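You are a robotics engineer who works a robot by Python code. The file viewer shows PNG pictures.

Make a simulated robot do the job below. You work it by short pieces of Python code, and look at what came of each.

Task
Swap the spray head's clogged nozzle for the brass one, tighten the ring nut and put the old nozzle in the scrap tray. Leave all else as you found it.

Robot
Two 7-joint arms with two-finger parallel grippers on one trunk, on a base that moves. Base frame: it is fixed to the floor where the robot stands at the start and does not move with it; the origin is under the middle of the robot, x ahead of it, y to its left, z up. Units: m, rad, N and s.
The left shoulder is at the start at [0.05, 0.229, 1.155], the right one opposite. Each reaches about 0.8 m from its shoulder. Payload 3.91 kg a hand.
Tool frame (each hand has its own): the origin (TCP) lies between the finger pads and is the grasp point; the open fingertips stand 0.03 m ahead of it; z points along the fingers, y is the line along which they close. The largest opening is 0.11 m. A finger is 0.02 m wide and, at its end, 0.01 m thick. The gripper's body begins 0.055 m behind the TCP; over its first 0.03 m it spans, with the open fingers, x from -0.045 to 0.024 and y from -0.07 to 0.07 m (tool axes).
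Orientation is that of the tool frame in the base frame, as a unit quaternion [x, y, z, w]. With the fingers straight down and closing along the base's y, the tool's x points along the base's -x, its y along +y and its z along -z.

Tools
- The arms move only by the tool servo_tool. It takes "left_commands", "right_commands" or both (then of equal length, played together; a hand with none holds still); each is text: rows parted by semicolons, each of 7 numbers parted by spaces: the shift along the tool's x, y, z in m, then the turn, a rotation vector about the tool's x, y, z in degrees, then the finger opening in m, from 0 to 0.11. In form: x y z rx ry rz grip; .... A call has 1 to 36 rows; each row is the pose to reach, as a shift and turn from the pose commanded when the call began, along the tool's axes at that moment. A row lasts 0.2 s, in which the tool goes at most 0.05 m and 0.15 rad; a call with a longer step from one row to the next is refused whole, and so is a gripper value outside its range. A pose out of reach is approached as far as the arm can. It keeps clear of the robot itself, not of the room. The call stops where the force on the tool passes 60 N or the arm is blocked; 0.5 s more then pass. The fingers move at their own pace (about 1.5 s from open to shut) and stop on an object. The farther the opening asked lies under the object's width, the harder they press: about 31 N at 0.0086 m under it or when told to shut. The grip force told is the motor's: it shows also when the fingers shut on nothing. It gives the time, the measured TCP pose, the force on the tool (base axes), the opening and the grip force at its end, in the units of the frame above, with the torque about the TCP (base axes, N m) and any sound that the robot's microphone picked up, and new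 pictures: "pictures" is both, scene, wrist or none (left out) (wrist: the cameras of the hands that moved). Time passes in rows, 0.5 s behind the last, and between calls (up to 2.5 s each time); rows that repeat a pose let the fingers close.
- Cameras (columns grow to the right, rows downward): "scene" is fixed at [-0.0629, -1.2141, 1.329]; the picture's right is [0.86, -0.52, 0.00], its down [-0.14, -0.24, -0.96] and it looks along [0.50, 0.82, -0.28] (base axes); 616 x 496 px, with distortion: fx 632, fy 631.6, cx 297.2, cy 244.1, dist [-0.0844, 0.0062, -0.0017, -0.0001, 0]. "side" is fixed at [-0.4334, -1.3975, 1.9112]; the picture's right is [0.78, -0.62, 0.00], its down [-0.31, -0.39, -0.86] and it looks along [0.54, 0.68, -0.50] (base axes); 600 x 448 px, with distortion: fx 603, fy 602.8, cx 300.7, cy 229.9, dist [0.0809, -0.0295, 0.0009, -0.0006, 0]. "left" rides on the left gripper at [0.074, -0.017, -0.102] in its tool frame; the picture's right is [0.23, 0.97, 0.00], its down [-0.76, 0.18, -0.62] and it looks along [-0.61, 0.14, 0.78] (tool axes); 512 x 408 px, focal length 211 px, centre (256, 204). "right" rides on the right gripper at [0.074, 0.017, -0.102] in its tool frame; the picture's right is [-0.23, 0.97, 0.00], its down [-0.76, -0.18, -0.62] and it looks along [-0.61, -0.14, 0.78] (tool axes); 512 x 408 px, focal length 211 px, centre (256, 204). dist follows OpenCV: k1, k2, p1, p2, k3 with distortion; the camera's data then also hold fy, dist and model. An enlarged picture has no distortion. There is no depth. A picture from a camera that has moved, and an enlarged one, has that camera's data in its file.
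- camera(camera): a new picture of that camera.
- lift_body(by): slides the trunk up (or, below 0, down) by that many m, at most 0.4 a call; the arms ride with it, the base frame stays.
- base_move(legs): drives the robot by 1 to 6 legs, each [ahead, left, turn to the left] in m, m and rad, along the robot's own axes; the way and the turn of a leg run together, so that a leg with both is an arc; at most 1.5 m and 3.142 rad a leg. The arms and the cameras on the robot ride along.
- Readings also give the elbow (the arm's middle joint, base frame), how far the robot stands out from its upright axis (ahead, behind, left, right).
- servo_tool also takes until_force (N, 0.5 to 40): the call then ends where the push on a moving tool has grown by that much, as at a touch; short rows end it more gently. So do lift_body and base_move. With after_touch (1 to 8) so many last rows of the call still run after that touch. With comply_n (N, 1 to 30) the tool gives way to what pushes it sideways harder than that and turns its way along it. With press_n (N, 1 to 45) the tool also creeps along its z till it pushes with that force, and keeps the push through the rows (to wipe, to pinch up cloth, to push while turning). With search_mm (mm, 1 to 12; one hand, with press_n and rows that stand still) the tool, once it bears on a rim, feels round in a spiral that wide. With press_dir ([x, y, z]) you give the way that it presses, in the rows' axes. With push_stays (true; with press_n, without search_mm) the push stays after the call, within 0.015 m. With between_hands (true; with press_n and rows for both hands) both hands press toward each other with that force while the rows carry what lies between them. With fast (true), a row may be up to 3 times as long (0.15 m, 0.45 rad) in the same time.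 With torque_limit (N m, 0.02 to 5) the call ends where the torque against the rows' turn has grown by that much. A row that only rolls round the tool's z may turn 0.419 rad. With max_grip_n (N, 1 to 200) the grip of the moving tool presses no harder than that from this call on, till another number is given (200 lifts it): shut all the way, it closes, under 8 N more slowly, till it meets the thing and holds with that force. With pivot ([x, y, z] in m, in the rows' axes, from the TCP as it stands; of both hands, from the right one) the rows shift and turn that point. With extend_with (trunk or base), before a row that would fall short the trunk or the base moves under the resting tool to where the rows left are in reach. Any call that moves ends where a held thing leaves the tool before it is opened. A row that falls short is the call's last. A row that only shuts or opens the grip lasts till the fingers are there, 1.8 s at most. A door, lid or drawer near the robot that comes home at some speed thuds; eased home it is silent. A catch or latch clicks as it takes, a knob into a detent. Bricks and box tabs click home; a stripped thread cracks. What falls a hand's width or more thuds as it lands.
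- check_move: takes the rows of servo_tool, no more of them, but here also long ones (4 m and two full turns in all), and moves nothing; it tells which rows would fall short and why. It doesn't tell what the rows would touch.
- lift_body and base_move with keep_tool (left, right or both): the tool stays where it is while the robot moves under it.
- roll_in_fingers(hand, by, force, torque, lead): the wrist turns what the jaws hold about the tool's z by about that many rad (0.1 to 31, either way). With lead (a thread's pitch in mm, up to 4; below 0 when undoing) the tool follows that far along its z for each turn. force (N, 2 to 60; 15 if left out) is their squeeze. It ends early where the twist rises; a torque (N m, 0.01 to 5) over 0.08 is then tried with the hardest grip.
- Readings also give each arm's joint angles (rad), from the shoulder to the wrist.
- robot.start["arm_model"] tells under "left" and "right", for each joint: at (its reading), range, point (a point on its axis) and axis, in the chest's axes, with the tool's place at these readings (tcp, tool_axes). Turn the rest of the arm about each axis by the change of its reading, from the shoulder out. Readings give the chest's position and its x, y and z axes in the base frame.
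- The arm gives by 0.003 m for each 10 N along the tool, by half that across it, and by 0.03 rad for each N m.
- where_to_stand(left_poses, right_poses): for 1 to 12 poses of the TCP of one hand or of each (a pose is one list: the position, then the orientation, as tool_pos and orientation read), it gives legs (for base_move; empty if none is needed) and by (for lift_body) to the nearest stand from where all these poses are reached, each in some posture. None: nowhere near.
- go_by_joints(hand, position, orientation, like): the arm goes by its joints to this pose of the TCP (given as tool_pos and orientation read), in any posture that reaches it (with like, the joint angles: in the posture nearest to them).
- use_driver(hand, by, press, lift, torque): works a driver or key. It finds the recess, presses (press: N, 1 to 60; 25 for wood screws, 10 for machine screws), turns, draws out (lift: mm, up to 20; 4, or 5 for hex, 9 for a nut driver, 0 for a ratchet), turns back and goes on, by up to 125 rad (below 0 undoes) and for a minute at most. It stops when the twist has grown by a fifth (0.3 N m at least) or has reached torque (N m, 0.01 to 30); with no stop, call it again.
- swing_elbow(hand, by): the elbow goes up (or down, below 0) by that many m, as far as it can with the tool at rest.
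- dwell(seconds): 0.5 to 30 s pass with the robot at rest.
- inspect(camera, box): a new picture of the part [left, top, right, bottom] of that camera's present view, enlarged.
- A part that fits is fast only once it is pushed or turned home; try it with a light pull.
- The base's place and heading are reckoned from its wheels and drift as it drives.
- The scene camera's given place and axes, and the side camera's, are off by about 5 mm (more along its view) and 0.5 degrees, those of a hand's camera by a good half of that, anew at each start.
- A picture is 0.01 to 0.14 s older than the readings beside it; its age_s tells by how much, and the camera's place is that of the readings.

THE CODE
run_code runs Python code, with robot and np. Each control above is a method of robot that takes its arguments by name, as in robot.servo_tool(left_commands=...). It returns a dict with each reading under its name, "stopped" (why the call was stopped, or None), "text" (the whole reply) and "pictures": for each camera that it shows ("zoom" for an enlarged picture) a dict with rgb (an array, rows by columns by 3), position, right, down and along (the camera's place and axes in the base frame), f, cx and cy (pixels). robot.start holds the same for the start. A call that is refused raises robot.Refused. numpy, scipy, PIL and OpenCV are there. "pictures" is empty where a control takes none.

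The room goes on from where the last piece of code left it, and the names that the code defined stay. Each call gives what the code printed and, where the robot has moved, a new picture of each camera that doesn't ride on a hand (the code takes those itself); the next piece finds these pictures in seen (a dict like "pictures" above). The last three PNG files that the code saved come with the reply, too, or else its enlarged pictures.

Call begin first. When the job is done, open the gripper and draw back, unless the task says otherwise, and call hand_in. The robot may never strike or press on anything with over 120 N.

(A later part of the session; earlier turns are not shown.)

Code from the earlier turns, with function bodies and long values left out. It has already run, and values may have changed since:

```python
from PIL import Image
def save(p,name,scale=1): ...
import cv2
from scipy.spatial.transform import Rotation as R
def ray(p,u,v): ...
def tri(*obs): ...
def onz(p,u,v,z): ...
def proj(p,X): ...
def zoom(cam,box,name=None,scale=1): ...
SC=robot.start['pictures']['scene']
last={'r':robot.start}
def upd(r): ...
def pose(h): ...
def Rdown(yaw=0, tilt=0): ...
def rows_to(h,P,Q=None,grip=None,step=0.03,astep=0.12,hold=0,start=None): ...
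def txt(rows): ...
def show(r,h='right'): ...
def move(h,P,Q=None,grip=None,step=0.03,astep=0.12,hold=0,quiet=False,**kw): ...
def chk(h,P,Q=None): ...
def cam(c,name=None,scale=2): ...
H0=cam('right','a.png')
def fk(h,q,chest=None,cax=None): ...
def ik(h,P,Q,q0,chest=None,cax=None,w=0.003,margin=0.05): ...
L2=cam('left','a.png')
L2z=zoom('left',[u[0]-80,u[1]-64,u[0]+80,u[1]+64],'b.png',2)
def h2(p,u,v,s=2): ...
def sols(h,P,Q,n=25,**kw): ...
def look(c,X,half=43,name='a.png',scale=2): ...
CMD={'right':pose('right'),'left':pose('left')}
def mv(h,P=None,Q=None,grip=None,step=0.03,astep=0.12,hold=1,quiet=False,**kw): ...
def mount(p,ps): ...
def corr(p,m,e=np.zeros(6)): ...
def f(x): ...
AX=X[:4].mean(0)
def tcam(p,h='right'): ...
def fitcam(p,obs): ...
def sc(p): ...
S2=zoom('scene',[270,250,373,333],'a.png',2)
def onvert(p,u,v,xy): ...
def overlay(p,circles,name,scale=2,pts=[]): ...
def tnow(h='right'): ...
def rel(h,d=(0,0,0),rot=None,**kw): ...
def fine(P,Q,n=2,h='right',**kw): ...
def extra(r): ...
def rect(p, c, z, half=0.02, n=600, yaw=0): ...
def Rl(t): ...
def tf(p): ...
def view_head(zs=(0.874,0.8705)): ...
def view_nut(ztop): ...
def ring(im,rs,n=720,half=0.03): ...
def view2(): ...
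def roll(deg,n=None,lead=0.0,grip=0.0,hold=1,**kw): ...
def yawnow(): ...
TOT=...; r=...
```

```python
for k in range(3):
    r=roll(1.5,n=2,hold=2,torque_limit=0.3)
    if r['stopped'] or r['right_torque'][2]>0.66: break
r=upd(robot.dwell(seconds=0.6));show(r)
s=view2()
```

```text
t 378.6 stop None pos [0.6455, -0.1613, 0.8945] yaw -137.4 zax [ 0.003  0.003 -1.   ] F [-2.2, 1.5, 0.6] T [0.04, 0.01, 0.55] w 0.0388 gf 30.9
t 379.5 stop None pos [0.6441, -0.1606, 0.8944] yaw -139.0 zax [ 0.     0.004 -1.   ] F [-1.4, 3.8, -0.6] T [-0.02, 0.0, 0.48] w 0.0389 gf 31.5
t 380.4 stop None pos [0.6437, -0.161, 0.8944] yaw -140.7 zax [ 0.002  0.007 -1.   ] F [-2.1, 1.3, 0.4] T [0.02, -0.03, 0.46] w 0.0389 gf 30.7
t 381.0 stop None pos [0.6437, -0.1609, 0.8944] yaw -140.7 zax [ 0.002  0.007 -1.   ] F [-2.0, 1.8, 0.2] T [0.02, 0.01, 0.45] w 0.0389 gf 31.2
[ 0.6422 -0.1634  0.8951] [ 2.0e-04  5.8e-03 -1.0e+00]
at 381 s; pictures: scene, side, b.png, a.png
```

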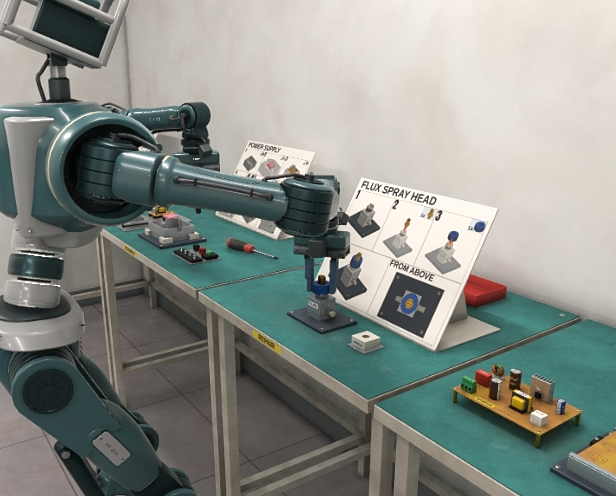

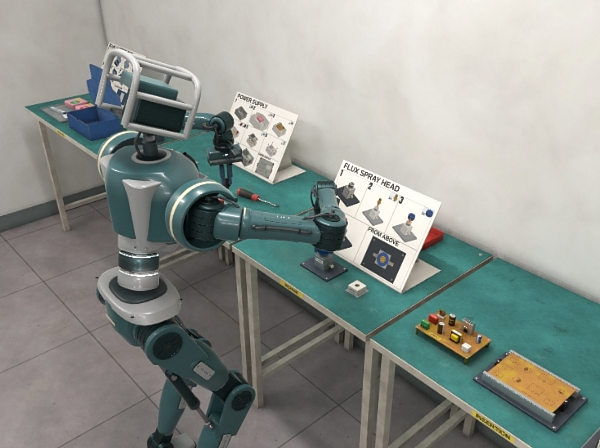

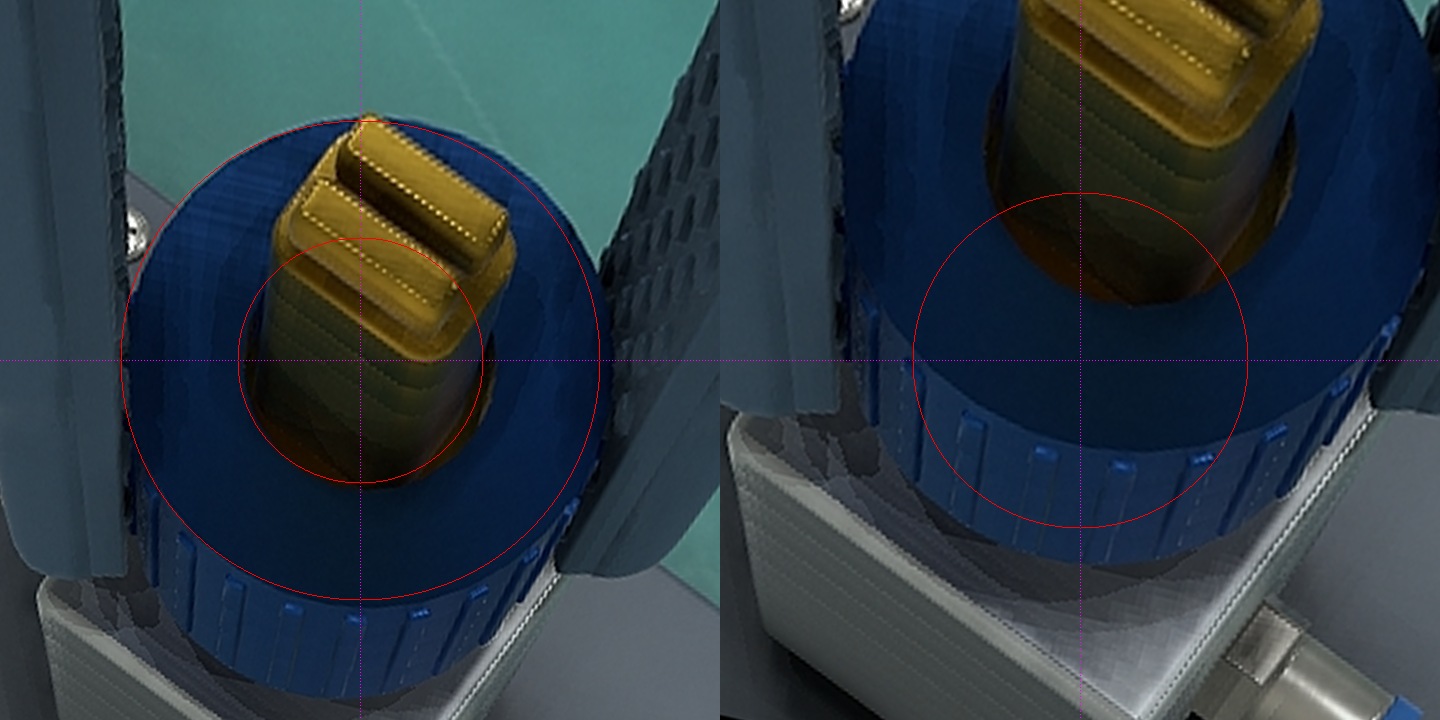

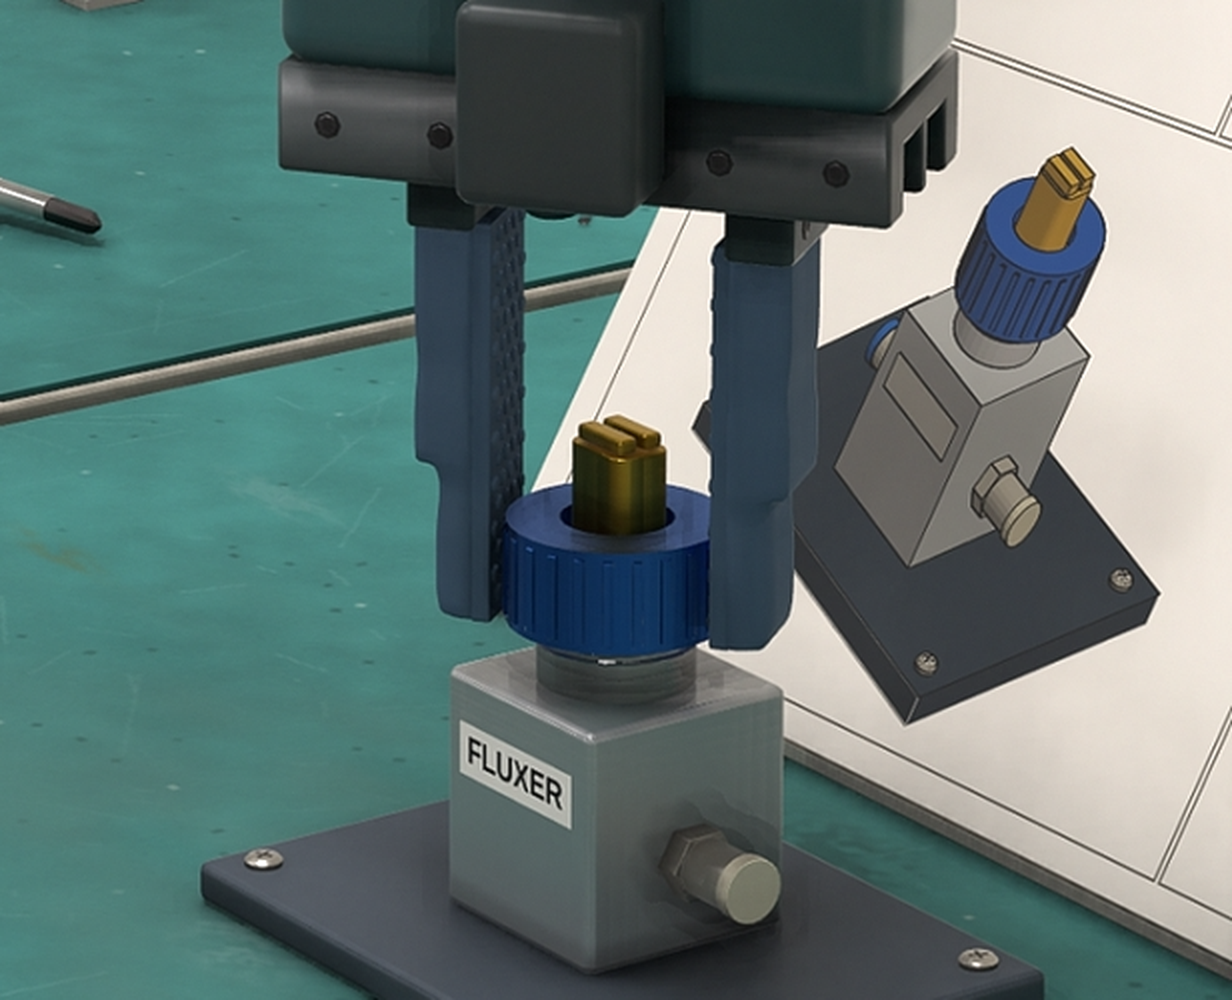

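```python
mv('right',grip=0.056,hold=5)
rel('right',[0,0,0.06],step=0.01,hold=2)
T1=zoom('scene',[270,250,373,333])
def blue(p):
    a=p['rgb'].astype(float);return (a[...,2]-a[...,0])/(a.sum(2)+30)
def nutshift(p,q=None):
    q=S2 if q is None else q
    A=q['rgb'].astype(np.float32);B=p['rgb'].astype(np.float32);out=[]
    for name,(x0,x1,y0,y1) in {'top back L':(260,282,180,200),'top back R':(338,358,180,200),'top front':(285,335,211,220),'bottom L':(254,270,250,266),'bottom R':(348,362,250,266),'body(ref)':(230,260,266,280),'plate(ref)':(125,140,363,377)}.items():
        a=A[y0:y1,x0:x1];best=[]
        ds=np.arange(-3,3.01,0.02)
        for d in ds:
            M=np.float32([[1,0,x0],[0,1,y0+d]]);b=cv2.warpAffine(cv2.GaussianBlur(B,(0,0),1),M,(x1-x0,y1-y0),flags=cv2.INTER_CUBIC|cv2.WARP_INVERSE_MAP)
            aa=cv2.GaussianBlur(A,(0,0),1)[y0:y1,x0:x1]
            u=aa-aa.mean((0,1));v=b-b.mean((0,1));best.append((u*v).sum()/np.sqrt((u*u).sum()*(v*v).sum()))
        out.append((name,round(ds[np.argmax(best)],2),round(float(max(best)),3)))
    print(out)
nutshift(T1)
Image.fromarray(np.hstack([p['rgb'][120:330,220:400] for p in (S2,T1)])).resize((1440,840),Image.LANCZOS).save('a.png')
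```

```text
t 382.6 stop None pos [0.6443, -0.162, 0.895] yaw -141.5 zax [ 0.006  0.002 -1.   ] F [-0.6, 0.2, 0.1] T [0.0, -0.04, 0.03] w 0.0558 gf 0.0
    res mm/mrad [  0.6  -1.    0.6  -5.   -3.9 -12.7]
t 384.3 stop None pos [0.6435, -0.1622, 0.9555] yaw -141.5 zax [ 0.006  0.002 -1.   ] F [0.4, -1.0, 0.8] T [0.04, 0.03, 0.03] w 0.0558 gf 0.0
    res mm/mrad [ -0.2  -1.2   1.1  -5.   -3.9 -12.7]
[('top back L', np.float64(0.0), 0.998), ('top back R', np.float64(0.0), 0.999), ('top front', np.float64(-0.22), 0.914), ('bottom L', np.float64(0.0), 0.992), ('bottom R', np.float64(0.0), 0.989), ('body(ref)', np.float64(-0.14), 0.989), ('plate(ref)', np.float64(0.0), 1.0)]
at 384 s; pictures: scene, side, a.png
```

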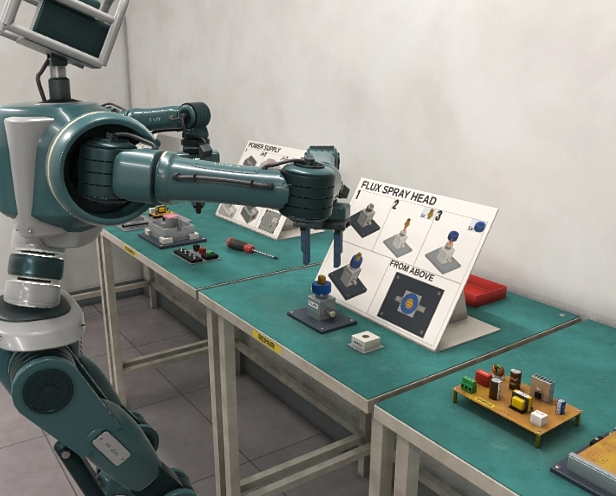

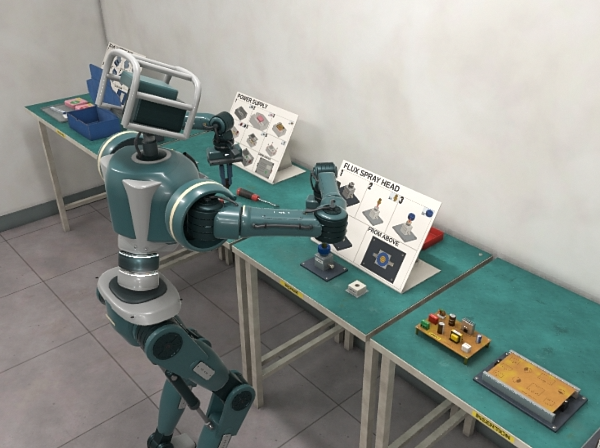

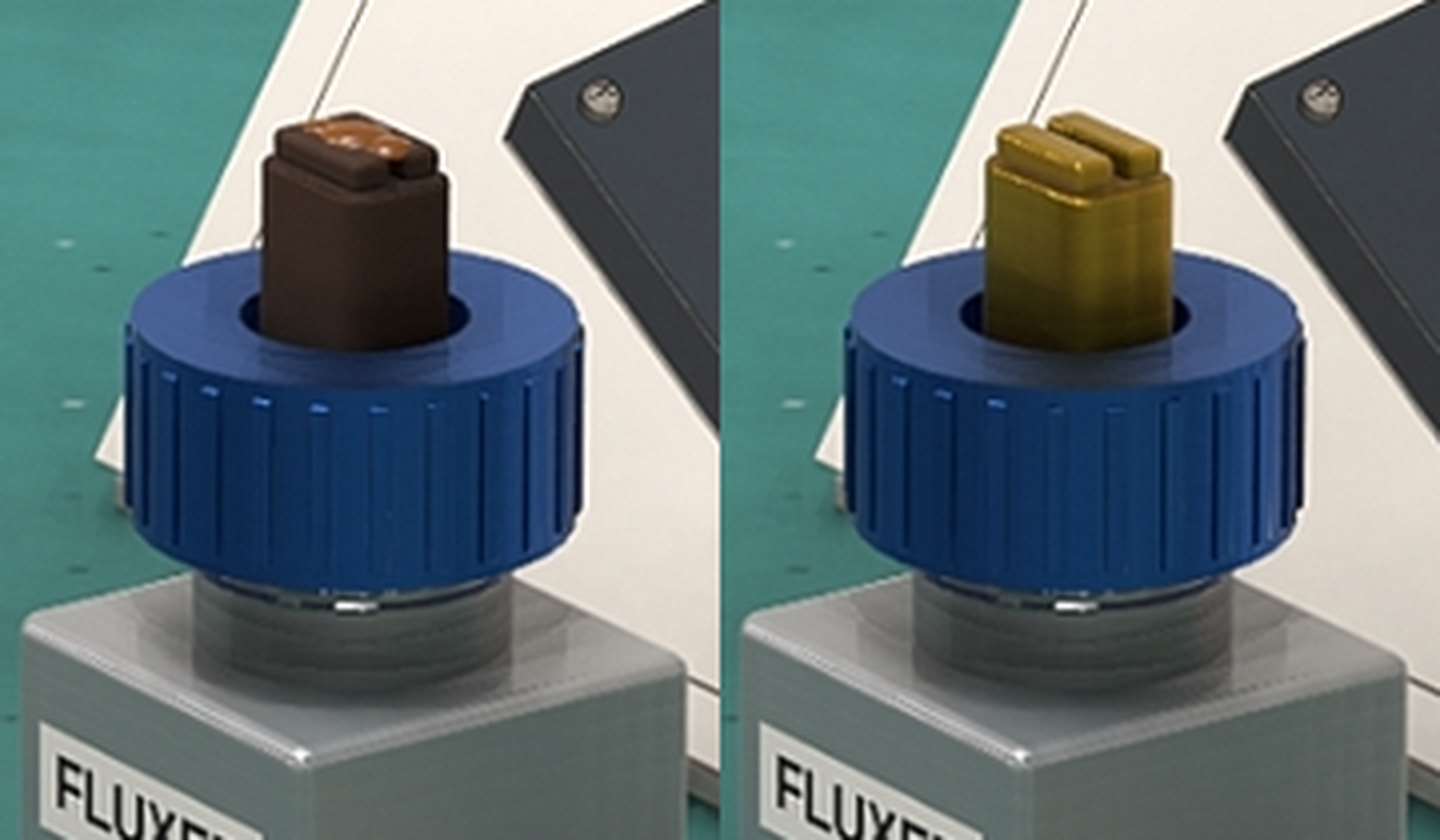

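```python
mv('right',[*AX[:2],0.95],Rdown(-70),hold=2)
rel('right',[0,0,-0.052],step=0.008,hold=2,until_force=4)
fine([*AX[:2],0.8935],Rdown(-70),n=1)
mv('right',grip=0.0,hold=6,max_grip_n=200)
for k in range(7):
    r=roll(3,n=2,hold=1,torque_limit=0.65)
    if r['stopped'] or r['right_torque'][2]>0.68: break
mv('right',grip=0.06,hold=5)
rel('right',[0,0,0.065],step=0.01,hold=2)
T2=zoom('scene',[270,250,373,333]);nutshift(T2)
Image.fromarray(np.hstack([p['rgb'][120:330,220:400] for p in (T1,T2)])).resize((1440,840),Image.LANCZOS).save('a.png')
```

```text
t 387.0 stop None pos [0.6432, -0.1627, 0.95] yaw -70.7 zax [ 0.003 -0.007 -1.   ] F [-0.8, 0.7, 0.8] T [0.0, 0.04, 0.02] w 0.0558 gf 0.0
    res mm/mrad [ -0.5  -1.3   0.   -6.7  -2.6 -12.5]
t 389.7 stop None pos [0.6449, -0.1634, 0.8998] yaw -71.0 zax [ 0.003 -0.007 -1.   ] F [0.3, 0.3, -0.3] T [0.02, -0.01, -0.05] w 0.0558 gf 0.0
    res mm/mrad [  1.2  -2.    1.8  -6.7  -2.6 -18.1]
err mm [ 0.4 -1.3 -1.6] mrad [ 5.7 -0.1  0.5]
t 392.6 stop None pos [0.6453, -0.1616, 0.892] yaw -70.0 zax [ 0.002  0.003 -1.   ] F [0.3, 0.4, -0.4] T [-0.05, -0.04, 0.02] w 0.0382 gf 30.8
    res mm/mrad [  1.8  -1.6   1.4  -4.1  -3.3 -15.1]
t 393.6 stop stopped in row 3 (right hand): the torque grew by the amount asked; the commanded pose is now the measured one pos [0.6451, -0.1613, 0.892] yaw -70.4 zax [ 0.001  0.002 -1.   ] F [1.1, 1.3, -0.3] T [0.02, -0.01, -0.06] w 0.0382 gf 30.6
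t 395.1 stop None pos [0.6452, -0.1613, 0.892] yaw -70.4 zax [ 0.001  0.002 -1.   ] F [-0.2, -0.5, -0.6] T [0.03, 0.02, 0.02] w 0.0601 gf 0.1
    res mm/mrad [0.1 0.  0.  0.  0.  0. ]
t 397.1 stop None pos [0.6452, -0.1635, 0.9561] yaw -70.4 zax [ 0.004  0.002 -1.   ] F [0.4, 1.0, -1.1] T [-0.03, 0.06, 0.01] w 0.0601 gf 0.0
    res mm/mrad [ 0.1 -2.2 -0.9  0.5 -2.8 -0. ]
[('top back L', np.float64(0.0), 0.999), ('top back R', np.float64(0.0), 0.999), ('top front', np.float64(-0.16), 0.914), ('bottom L', np.float64(0.06), 0.993), ('bottom R', np.float64(0.02), 0.99), ('body(ref)', np.float64(0.02), 0.995), ('plate(ref)', np.float64(0.0), 1.0)]
at 397 s; pictures: scene, side, a.png
```

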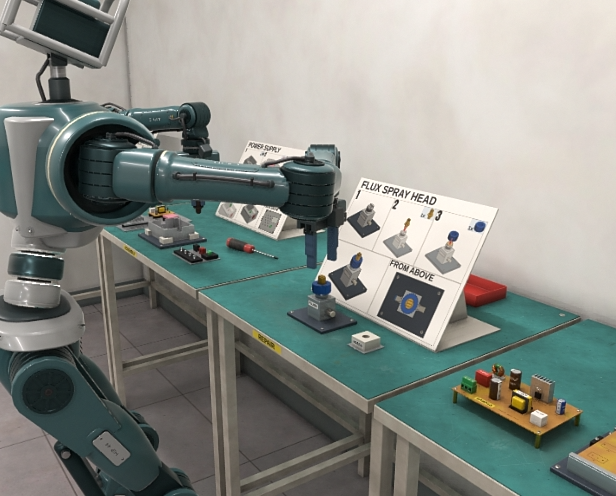

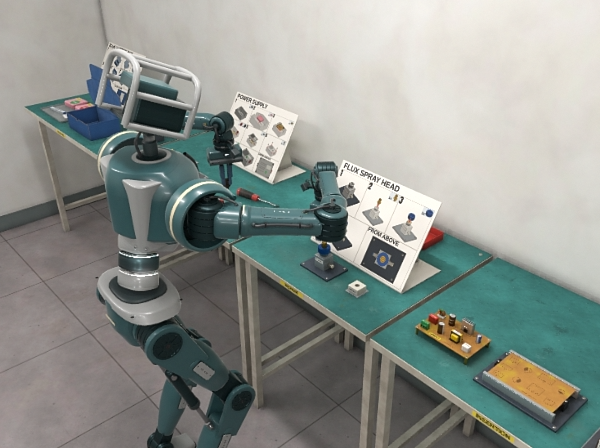

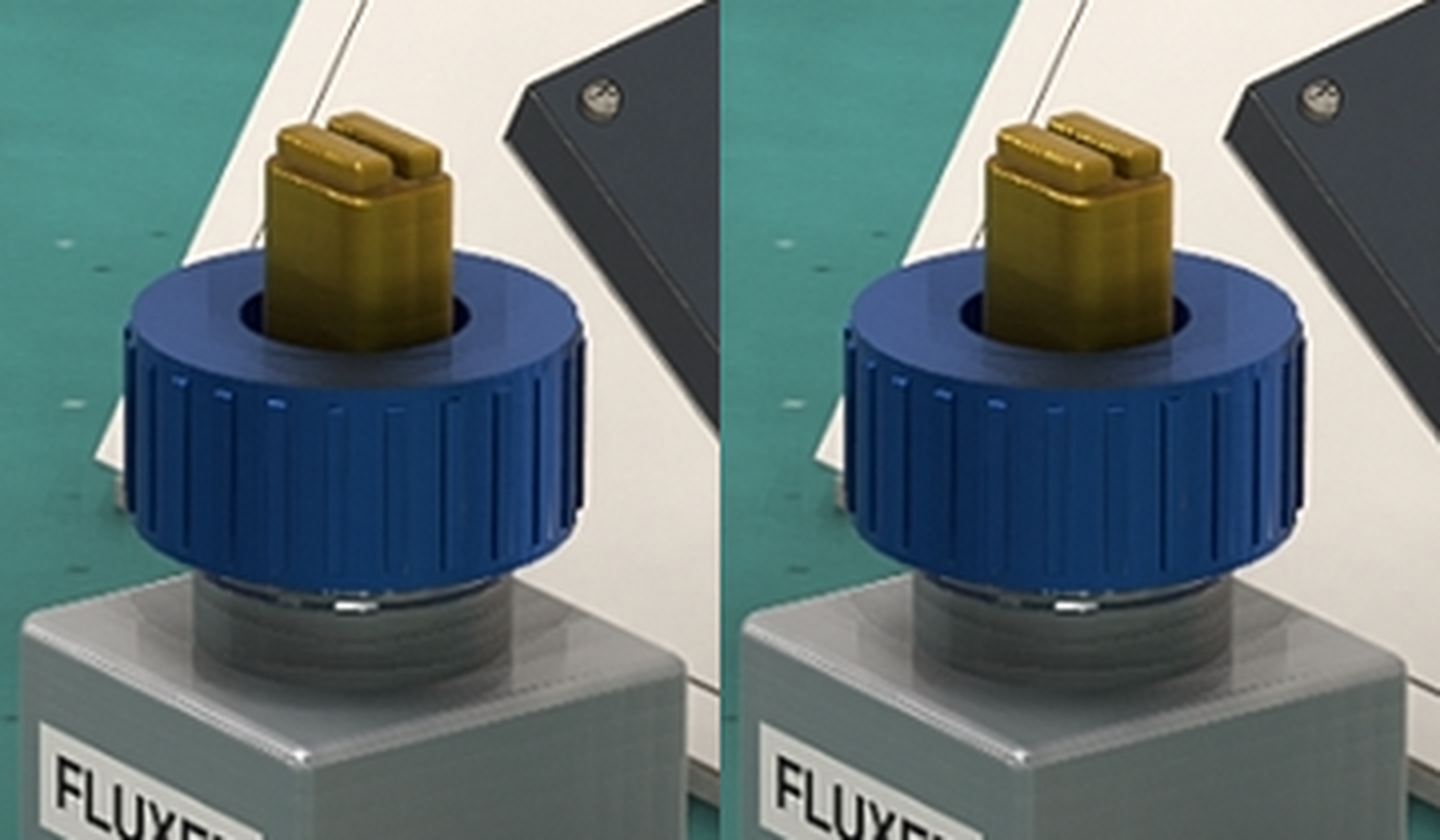

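```python
mv('right',[0.60,-0.22,1.02],Rdown(-90),step=0.025)
mv('right',[0.44,-0.42,1.02],Rdown(-200),step=0.025)
F1=cam('right','a.png')
print(last['r']['text'])
```

```text
t 398.4 stop None pos [0.6004, -0.2209, 1.0172] yaw -89.8 zax [ 0.006  0.006 -1.   ] F [-0.5, -0.6, 0.7] T [0.0, -0.03, 0.03] w 0.0601 gf 0.1
    res mm/mrad [ 0.4 -0.9 -2.8  5.7 -5.7  2.8]
t 402.1 stop None pos [0.4411, -0.4206, 1.0185] yaw 160.2 zax [ 0.003  0.004 -1.   ] F [-0.5, -0.9, -0.5] T [0.0, -0.01, -0.01] w 0.0601 gf 0.0
    res mm/mrad [ 1.1 -0.6 -1.5  3.6 -2.7  3.3]
t: 402.1
left_tool_pos: [0.5287, 0.2184, 1.028]
left_orientation: [-0.575, 0.818, 0.0, -0.001]
left_wrist_force: [0.2, -0.3, -1.1]
left_torque: [0.01, -0.02, 0.0]
left_gripper_width: 0.0109
left_grasp_force: 31.4
left_joint angles: [1.63, 1.005, -1.468, 2.121, -1.461, 1.686, -0.789]
left_elbow: [0.3807, 0.4797, 1.1803]
right_tool_pos: [0.4411, -0.4206, 1.0185]
right_orientation: [0.985, -0.172, 0.001, -0.002]
right_wrist_force: [-0.5, -0.9, -0.5]
right_torque: [0.0, -0.01, -0.01]
right_gripper_width: 0.0601
right_grasp_force: 0.0
right_joint angles: [1.414, 1.738, -1.281, 2.201, -1.468, 1.662, 0.817]
right_elbow: [0.1687, -0.5337, 1.1824]
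right joints allow a turn about the tool's z of: [2.094, -3.665]
trunk travel left (down, up): [-0.394, 0.109]
robot x, y, heading: [0.1519, 0.0009, -0.004]
stands out: [0.44, 0.295, 0.541, 0.599]
chest position: [0.1493, -0.0001, 1.1698]
chest axes: [[1.0, -0.0037, -0.0001], [0.0037, 1.0, 0.0], [0.0001, 0.0, 1.0]]
at 402 s; pictures: scene, side, a.png
```

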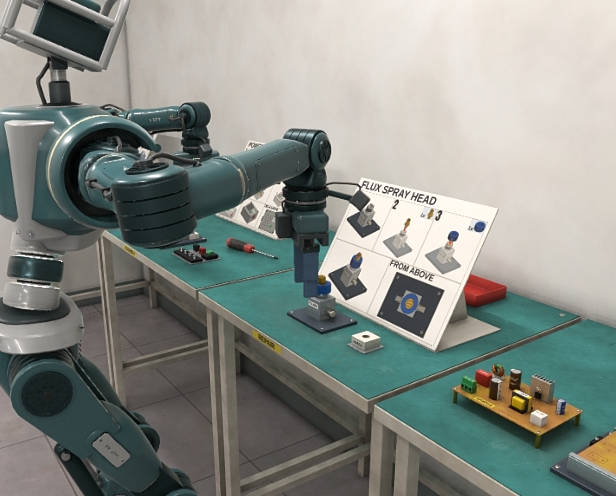

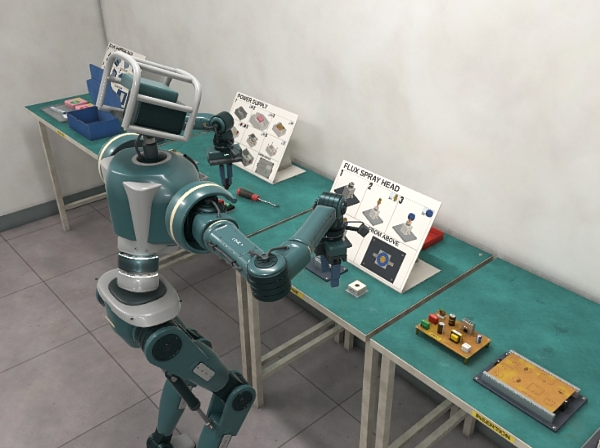

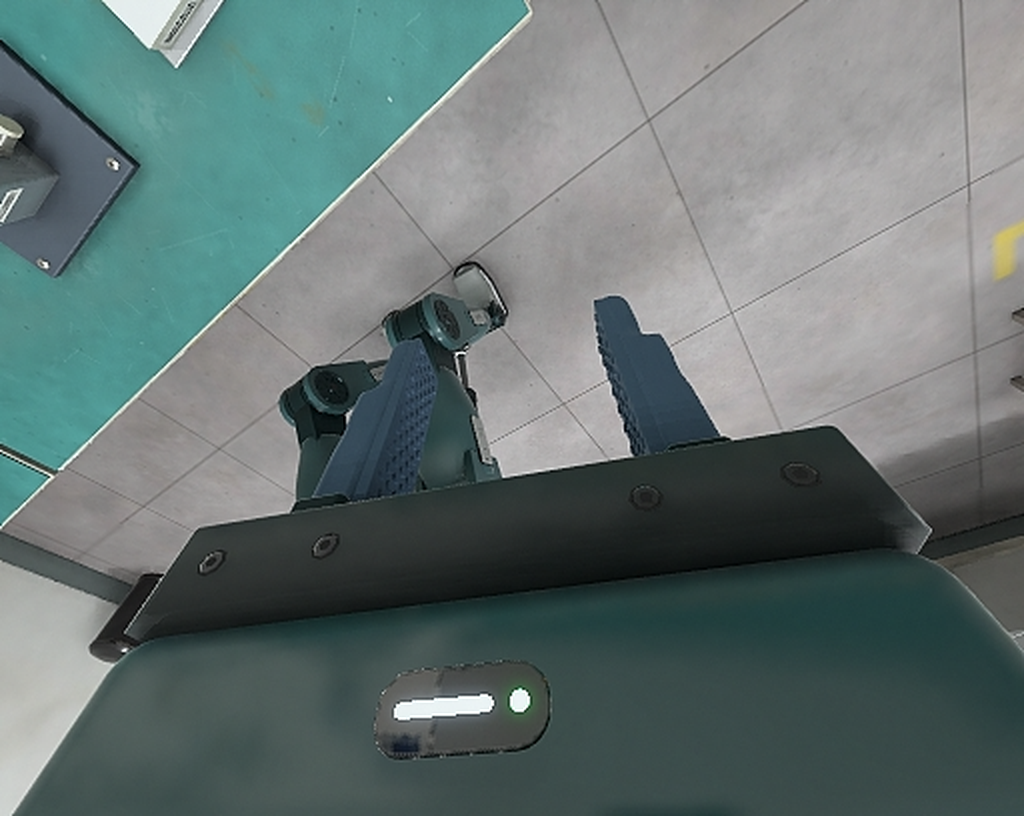

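```python
mv('right',[0.40,-0.42,1.03],Rdown(-215,25),grip=0.11,step=0.025,hold=5)
F2=cam('right','a.png')
SCn=cam('scene');SDn=cam('side')
zoom('side',[60,230,300,448],'b.png',1.5);
scn=sc(SC)
# card top edge: plane through left camera and the edge's line in L2
o,d1=ray(*h2(L2,692,328));_,d2=ray(*h2(L2,1022,40));n=np.cross(d1,d2)
for uv in [(361,177),(498,207)]:
    o2,d=ray(scn,*uv);print('card top',(o2+d*((o-o2)@n)/(d@n)).round(3))
print('card bottom',onz(*h2(H0,863,341),0.803),onz(*h2(H0,437,431),0.803))
print('front edge',onz(*h2(H0,272,248),0.80),onz(*h2(H0,1020,2),0.80),onz(*h2(F1,530,12),0.80),onz(*h2(F1,60,472),0.80))
print('back edge',onz(*h2(L2,385,370),0.80),onz(*h2(L2,745,52),0.80))
for uv in [(790,125),(1003,290),(722,545),(513,367)]: print('rim',onz(*h2(L2z,*uv),0.83))
print('tray foot',onz(*h2(L2z,706,580),0.80),onz(*h2(L2z,512,412),0.80))
print('foot',onz(*h2(L2,590,397),0.80),onz(*h2(L2,840,172),0.80))
```

```text
t 404.2 stop None pos [0.4001, -0.4207, 1.0303] yaw 145.2 zax [-0.351  0.243 -0.904] F [-0.5, -1.1, 0.1] T [-0.02, -0.02, 0.0] w 0.1097 gf 0.2
    res mm/mrad [ 0.1 -0.7  0.3  2.   4.7  3.2]
card top [0.877 0.016 1.062]
card top [ 0.883 -0.412  1.065]
card bottom [ 7.193e-01 -5.000e-04  8.030e-01] [ 0.7338 -0.4185  0.803 ]
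front edge [ 0.5204 -0.4822  0.8   ] [0.4951 0.03   0.8   ] [ 0.521  -0.4835  0.8   ] [0.4876 0.1547 0.8   ]
back edge [1.1077 0.1774 0.8   ] [ 1.1363 -0.4647  0.8   ]
rim [ 1.0835 -0.2876  0.83  ]
rim [ 0.9785 -0.2921  0.83  ]
rim [ 0.9723 -0.1475  0.83  ]
rim [ 1.0782 -0.1416  0.83  ]
tray foot [ 0.9731 -0.1498  0.8   ] [ 1.0777 -0.1442  0.8   ]
foot [0.9148 0.0078 0.8   ] [ 0.9284 -0.4128  0.8   ]
at 404 s; pictures: scene, side, a.png, b.png
```

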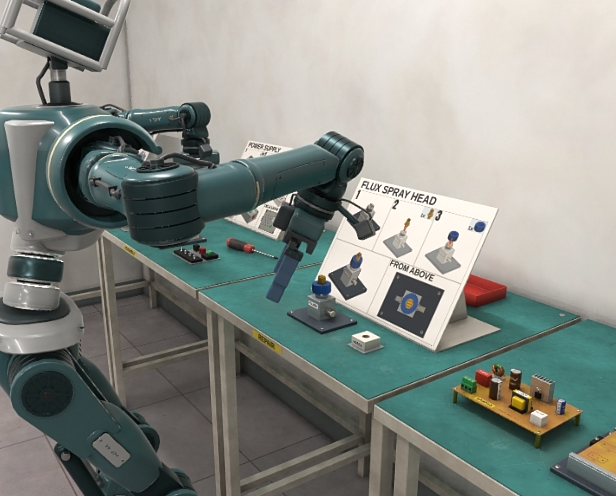

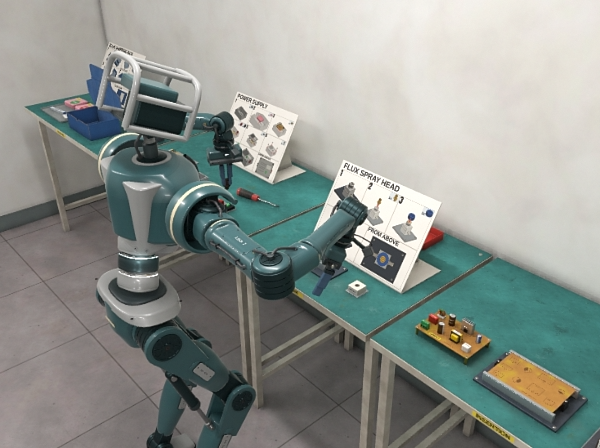

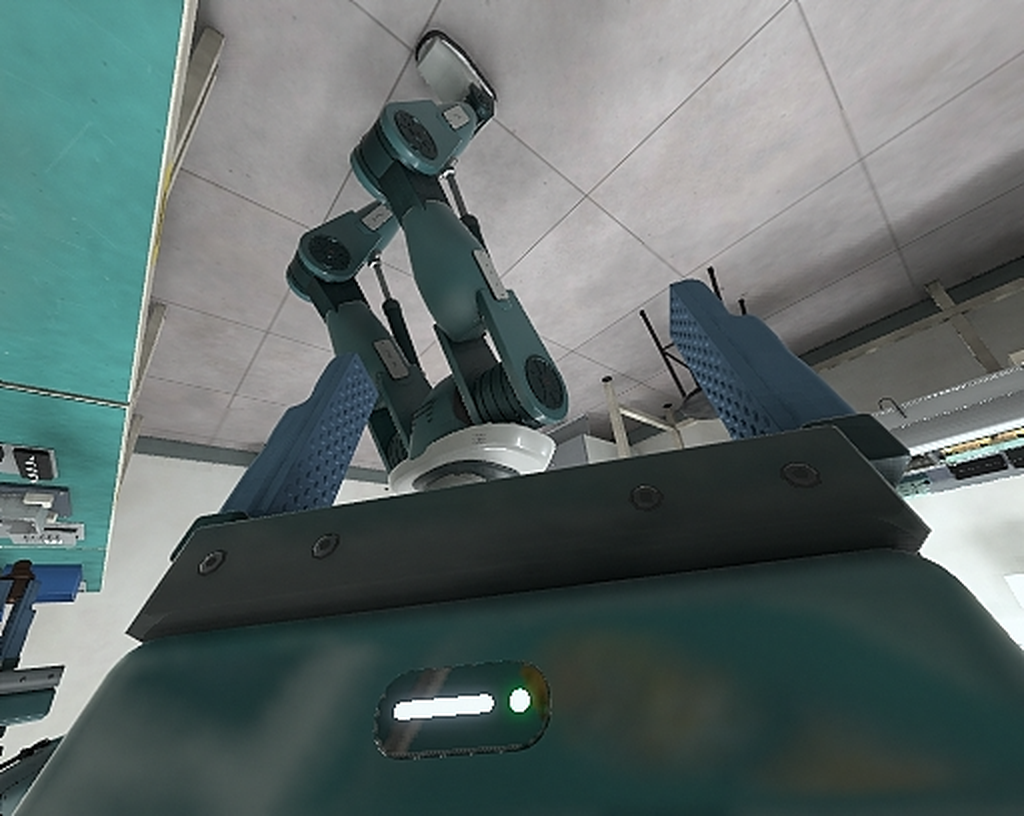

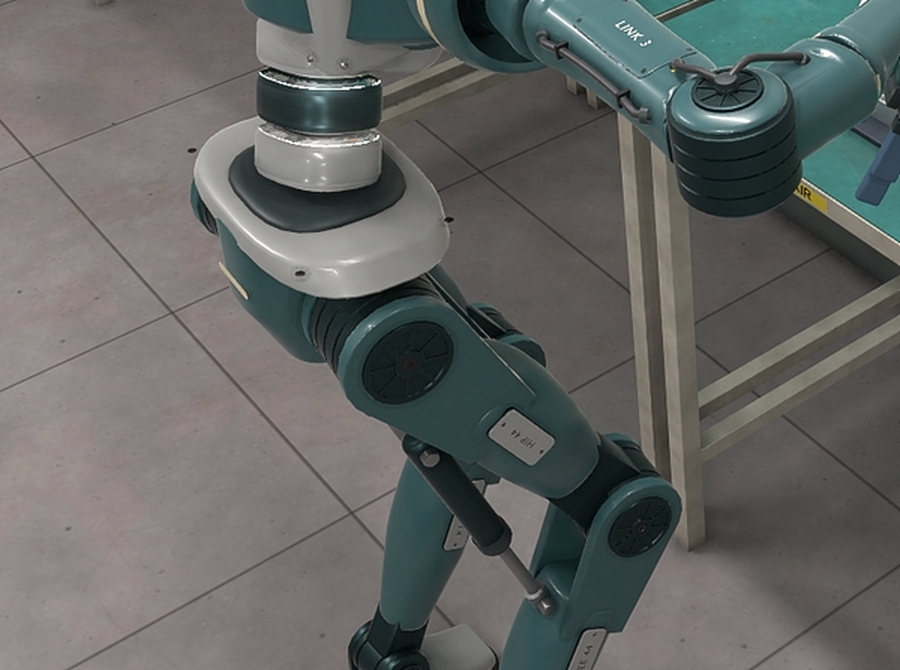

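```python
scn=sc(SCn)
print('hip R',tri(h2(F2,543,382),(scn,37,399)),tri(h2(F2,543,382),(SDn,163,348)))
print('knee R',tri(h2(F2,415,135),h2(F1,447,316),(SDn,231,404)))
print('toe',onz(*h2(F2,425,33),0.0),onz(*h2(F2,490,118),0.0))
print('table leg',onz(*h2(F2,222,35),0.0), onz(SDn,60+690/3.75,230+548/3.07,0))
# clearance model
ca=np.array([0.7193,0.0,0.80]);cb=np.array([0.7338,-0.4185,0.80]);cc=np.array([0.877,0.016,1.07]);cd=np.array([0.889,-0.412,1.07])
uu,vv=np.meshgrid(np.linspace(0,1,44),np.linspace(0,1,32))
CARD=((1-vv)[...,None]*((1-uu)[...,None]*ca+uu[...,None]*cb)+vv[...,None]*((1-uu)[...,None]*cc+uu[...,None]*cd)).reshape(-1,3)
CARD=np.vstack([CARD]+[np.array([[0.875-0.045*y,y,z] for y in np.linspace(-0.37,-0.03,35) for z in np.linspace(0.8,1.0,10)])])
from scipy.spatial import cKDTree
KT=cKDTree(CARD)
def spheres(h,q,chest=None,cax=None):
    p,o,P=fk(h,q,chest,cax);S=[]
    for t in np.linspace(0,1,8): S.append((*(P[1]*(1-t)+P[3]*t),0.055))
    S.append((*P[3],0.075))
    for t in np.linspace(0,1,10): S.append((*(P[3]*(1-t)+P[5]*t),0.05))
    S.append((*P[5],0.05));S.append((*P[6],0.045))
    for y in (-0.04,0,0.04):
        for z in (-0.07,-0.10): S.append((*(p+o.apply([-0.01,y,z])),0.04))
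    S.append((*(p+o.apply([0.08,-0.017,-0.11])),0.03))
    return np.array(S)
def clear(h,q,chest=None,cax=None):
    S=spheres(h,q,chest,cax);d=KT.query(S[:,:3])[0]-S[:,3]
    wall=(1.116-0.045*S[:,1])-S[:,0]-S[:,3]
    return d,wall
TR=np.array([1.028,-0.217])
from scipy.optimize import minimize
def plan(bx,by,hd,cz,yaw,tilt,tcp,seeds):
    C=R.from_euler('z',hd,degrees=True).as_matrix();ch=np.array([bx,by,cz])
    Q=R.from_euler('y',-tilt,degrees=True)*Rdown(yaw);best=None
    for s0 in seeds:
        q,e=ik('left',np.array(tcp),Q,np.array(s0),ch,C,w=0.001)
        if e<1e-3:
            d,w=clear('left',q,ch,C);c=(round(d.min(),3),round(w.min(),3),q.round(2),fk('left',q,ch,C)[2][3].round(2))
            if best is None or c[0]>best[0]: best=c
    return best
seeds=[[1.6,1.5,-1.9,1.0,-1.4,1.2,0],[2.2,1.5,-2.2,1.0,-1.4,1.2,0],[0,2.0,0,1.0,-1.4,1.2,0],[1.6,1.2,-2.4,1.0,-0.8,1.2,0]]
for hd in (-60,-75,-87):
  for bx in (0.24,0.28):
    for cz in (1.2,1.27):
      for tilt in (0,12):
        by=-0.2-0.229*np.cos(np.radians(hd))+0.05
        print(hd,bx,round(by,2),cz,tilt,plan(bx,by,hd,cz,90,tilt,[1.015,-0.217,0.865],seeds))
```

```text
hip R (array([ 0.0549, -0.1574,  0.7777]), [0.0001, 0.0001]) (array([ 0.0672, -0.1646,  0.7896]), [0.004, 0.004])
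knee R (array([ 0.2785, -0.1634,  0.4294]), [0.0061, 0.0112, 0.0168])
toe [ 0.2471 -0.1412  0.    ] [ 0.0391 -0.1037  0.    ]
table leg [0.5458 0.1243 0.    ] [0.5095 0.1651 0.    ]
-60 0.24 -0.26 1.2 0 (np.float64(0.001), np.float64(0.03), array([ 1.64,  1.33, -2.36,  0.86, -1.04,  1.06, -1.14]), array([ 0.77, -0.12,  1.19]))
-60 0.24 -0.26 1.2 12 (np.float64(-0.015), np.float64(0.046), array([ 1.84,  1.48, -2.44,  1.15, -1.43,  0.88, -0.85]), array([ 0.75, -0.08,  1.2 ]))
-60 0.24 -0.26 1.27 0 (np.float64(0.011), np.float64(0.03), array([ 1.25,  1.17, -2.24,  0.63, -0.77,  0.96, -1.29]), array([ 0.77, -0.16,  1.22]))
-60 0.24 -0.26 1.27 12 (np.float64(0.001), np.float64(0.046), array([ 1.47,  1.31, -2.39,  0.98, -1.12,  0.65, -0.97]), array([ 0.77, -0.13,  1.25]))
-60 0.28 -0.26 1.2 0 (np.float64(0.008), np.float64(0.03), array([ 1.85,  1.49, -2.42,  1.16, -1.29,  1.06, -0.93]), array([ 0.79, -0.08,  1.2 ]))
-60 0.28 -0.26 1.2 12 (np.float64(-0.003), np.float64(0.046), array([-0.25,  1.68, -0.4 ,  1.38, -1.5 ,  0.81, -0.68]), array([ 0.78, -0.06,  1.22]))
-60 0.28 -0.26 1.27 0 (np.float64(0.029), np.float64(0.03), array([ 1.47,  1.32, -2.36,  0.99, -1.  ,  0.84, -1.07]), array([ 0.8 , -0.12,  1.25]))
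-60 0.28 -0.26 1.27 12 (np.float64(0.009), np.float64(0.046), array([ 1.63,  1.42, -2.48,  1.23, -1.42,  0.64, -0.7 ]), array([ 0.8 , -0.09,  1.26]))
-75 0.24 -0.21 1.2 0 (np.float64(0.014), np.float64(0.03), array([-0.14,  1.69, -0.8 ,  0.95, -0.81,  0.94, -1.18]), array([ 0.78, -0.13,  1.22]))
-75 0.24 -0.21 1.2 12 (np.float64(0.004), np.float64(0.046), array([ 0.02,  1.8 , -1.05,  1.22, -0.95,  0.6 , -0.96]), array([ 0.77, -0.13,  1.25]))
-75 0.24 -0.21 1.27 0 (np.float64(0.021), np.float64(0.03), array([ 1.2 ,  1.43, -2.33,  0.75, -0.61,  0.87, -1.31]), array([ 0.78, -0.17,  1.24]))
-75 0.24 -0.21 1.27 12 (np.float64(0.006), np.float64(0.046), array([-0.44,  1.6 , -0.58,  1.05, -1.05,  0.58, -0.95]), array([ 0.78, -0.13,  1.26]))
-75 0.28 -0.21 1.2 0 (np.float64(0.033), np.float64(0.03), array([ 0.06,  1.81, -1.08,  1.23, -0.79,  0.79, -1.08]), array([ 0.81, -0.13,  1.26]))
-75 0.28 -0.21 1.2 12 (np.float64(0.013), np.float64(0.046), array([ 0.08,  1.89, -1.16,  1.44, -1.06,  0.5 , -0.79]), array([ 0.8 , -0.12,  1.28]))
-75 0.28 -0.21 1.27 0 (np.float64(0.036), np.float64(0.03), array([-0.38,  1.62, -0.65,  1.07, -0.85,  0.75, -1.1 ]), array([ 0.82, -0.13,  1.27]))
-75 0.28 -0.21 1.27 12 (np.float64(0.017), np.float64(0.046), array([-0.26,  1.71, -0.89,  1.29, -1.08,  0.42, -0.78]), array([ 0.82, -0.14,  1.29]))
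-87 0.24 -0.16 1.2 0 (np.float64(0.02), np.float64(0.03), array([ 0.09,  1.76, -1.44,  0.93, -0.29,  0.85, -1.4 ]), array([ 0.78, -0.18,  1.24]))
-87 0.24 -0.16 1.2 12 (np.float64(0.005), np.float64(0.046), array([ 0.39,  1.86, -1.63,  1.2 , -0.66,  0.53, -1.12]), array([ 0.77, -0.16,  1.26]))
-87 0.24 -0.16 1.27 0 (np.float64(0.022), np.float64(0.03), array([ 0.85,  1.53, -2.27,  0.72, -0.2 ,  0.83, -1.46]), array([ 0.78, -0.2 ,  1.24]))
-87 0.24 -0.16 1.27 12 (np.float64(0.008), np.float64(0.046), array([-0.22,  1.67, -1.23,  1.03, -0.28,  0.44, -1.36]), array([ 0.78, -0.19,  1.28]))
-87 0.28 -0.16 1.2 0 (np.float64(0.035), np.float64(0.03), array([ 0.38,  1.87, -1.62,  1.21, -0.52,  0.73, -1.23]), array([ 0.81, -0.16,  1.27]))
-87 0.28 -0.16 1.2 12 (np.float64(0.014), np.float64(0.046), array([ 0.43,  1.95, -1.65,  1.42, -0.88,  0.44, -0.9 ]), array([ 0.8 , -0.14,  1.29]))
-87 0.28 -0.16 1.27 0 (np.float64(0.041), np.float64(0.03), array([-0.23,  1.68, -1.23,  1.05, -0.19,  0.64, -1.43]), array([ 0.82, -0.19,  1.28]))
-87 0.28 -0.16 1.27 12 (np.float64(0.019), np.float64(0.046), array([ 0.14,  1.75, -1.53,  1.28, -0.56,  0.31, -1.11]), array([ 0.82, -0.18,  1.31]))
at 404 s; pictures: none, as the robot has not moved
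```

```python
mv('right',[0.43,-0.30,1.06],Rdown(-90),step=0.025)
mv('left',[0.55,0.22,1.12],Rdown(90),step=0.02)
r=upd(robot.lift_body(by=0.09));show(r,'left');print(r['chest position'],r['trunk travel left (down, up)'])
r=upd(robot.base_move(legs=[[0,-0.17,0],[0,0,-1.516]]));print(r['text'])
CMD['left']=pose('left');CMD['right']=pose('right')
cam('left','a.png');
```

```text
t 408.6 stop None pos [0.4303, -0.3006, 1.0608] yaw -89.8 zax [-0.001 -0.001 -1.   ] F [0.2, 0.0, 0.6] T [-0.01, 0.02, 0.0] w 0.1097 gf 0.1
    res mm/mrad [ 0.3 -0.6  0.8 -1.4  1.4  4.2]
t 410.2 stop None pos [0.5473, 0.2205, 1.1149] yaw 90.2 zax [ 0.    -0.003 -1.   ] F [0.0, -0.2, -0.8] T [-0.02, -0.02, -0.02] w 0.0109 gf 31.4
    res mm/mrad [-2.7  0.5 -5.1 -2.8  0.   2.8]
t 411.9 stop None pos [0.5488, 0.2214, 1.2053] yaw 90.2 zax [-0.003 -0.006 -1.   ] F [0.2, -0.6, -0.4] T [-0.01, -0.04, 0.04] w 0.0109 gf 31.2
[0.1494, 0.0006, 1.2567] [-0.479, 0.024]
t: 417.5
left_tool_pos: [0.3962, -0.5598, 1.2044]
left_orientation: [-0.038, 0.999, -0.001, -0.002]
left_wrist_force: [-0.4, -0.4, -1.1]
left_torque: [0.0, -0.02, -0.01]
left_gripper_width: 0.0109
left_grasp_force: 31.0
left_joint angles: [1.815, 0.927, -1.405, 1.948, -1.29, 1.845, -0.49]
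left_elbow: [0.6292, -0.3865, 1.3097]
right_tool_pos: [-0.1328, -0.4778, 1.1501]
right_orientation: [0.999, 0.037, 0.0, -0.001]
right_wrist_force: [-0.3, 0.3, -0.5]
right_torque: [0.0, -0.02, -0.02]
right_gripper_width: 0.1097
right_grasp_force: 0.1
right_joint angles: [1.574, 1.44, -1.21, 2.403, -1.293, 1.813, -0.578]
right_elbow: [-0.3794, -0.3199, 1.263]
trunk travel left (down, up): [-0.476, 0.027]
robot x, y, heading: [0.1466, -0.1755, -1.499]
stands out: [0.455, 0.295, 0.529, 0.598]
chest position: [0.1471, -0.1761, 1.2556]
chest axes: [[0.069, -0.9976, 0.0], [0.9976, 0.069, 0.0003], [-0.0003, 0.0, 1.0]]
at 418 s; pictures: scene, side, a.png
```

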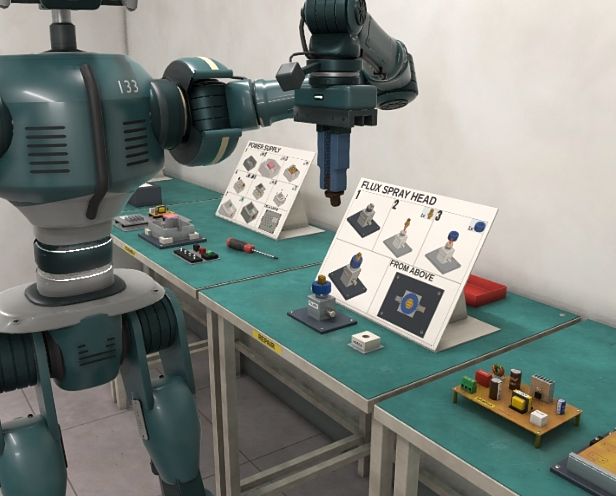

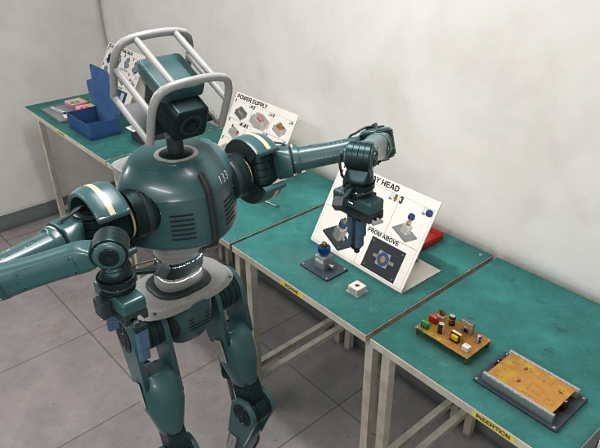

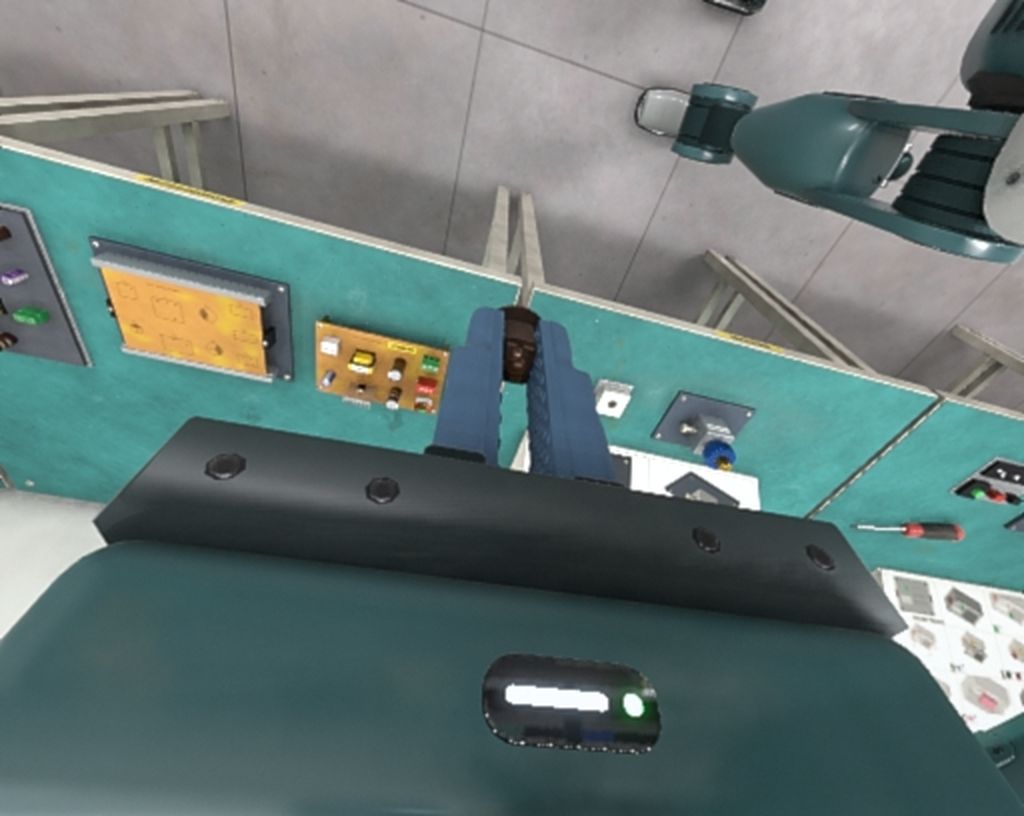

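```python
p=cam('left')
print('hip',[onz(*h2(p,1000,262),z) for z in (0.82,0.88)],'edge',onz(*h2(p,940,394),0.8),onz(*h2(p,537,285),0.8),'screws',onz(*h2(p,686,399),0.808),onz(*h2(p,750,411),0.808))
r=upd(robot.base_move(legs=[[0,0.10,0]]));print(r['stopped'],r['robot x, y, heading'],r['chest position'])
p=cam('left','a.png')
```

```text
hip [array([0.3172, 0.0093, 0.82  ]), array([ 0.318 , -0.0633,  0.88  ])] edge [0.4899 0.1429 0.8   ] [ 0.5115 -0.4896  0.8   ] screws [ 0.6077 -0.2208  0.808 ] [ 0.5986 -0.1154  0.808 ]
None [0.2507, -0.1661, -1.501] [0.2526, -0.1676, 1.2561]
at 419 s; pictures: scene, side, a.png
```

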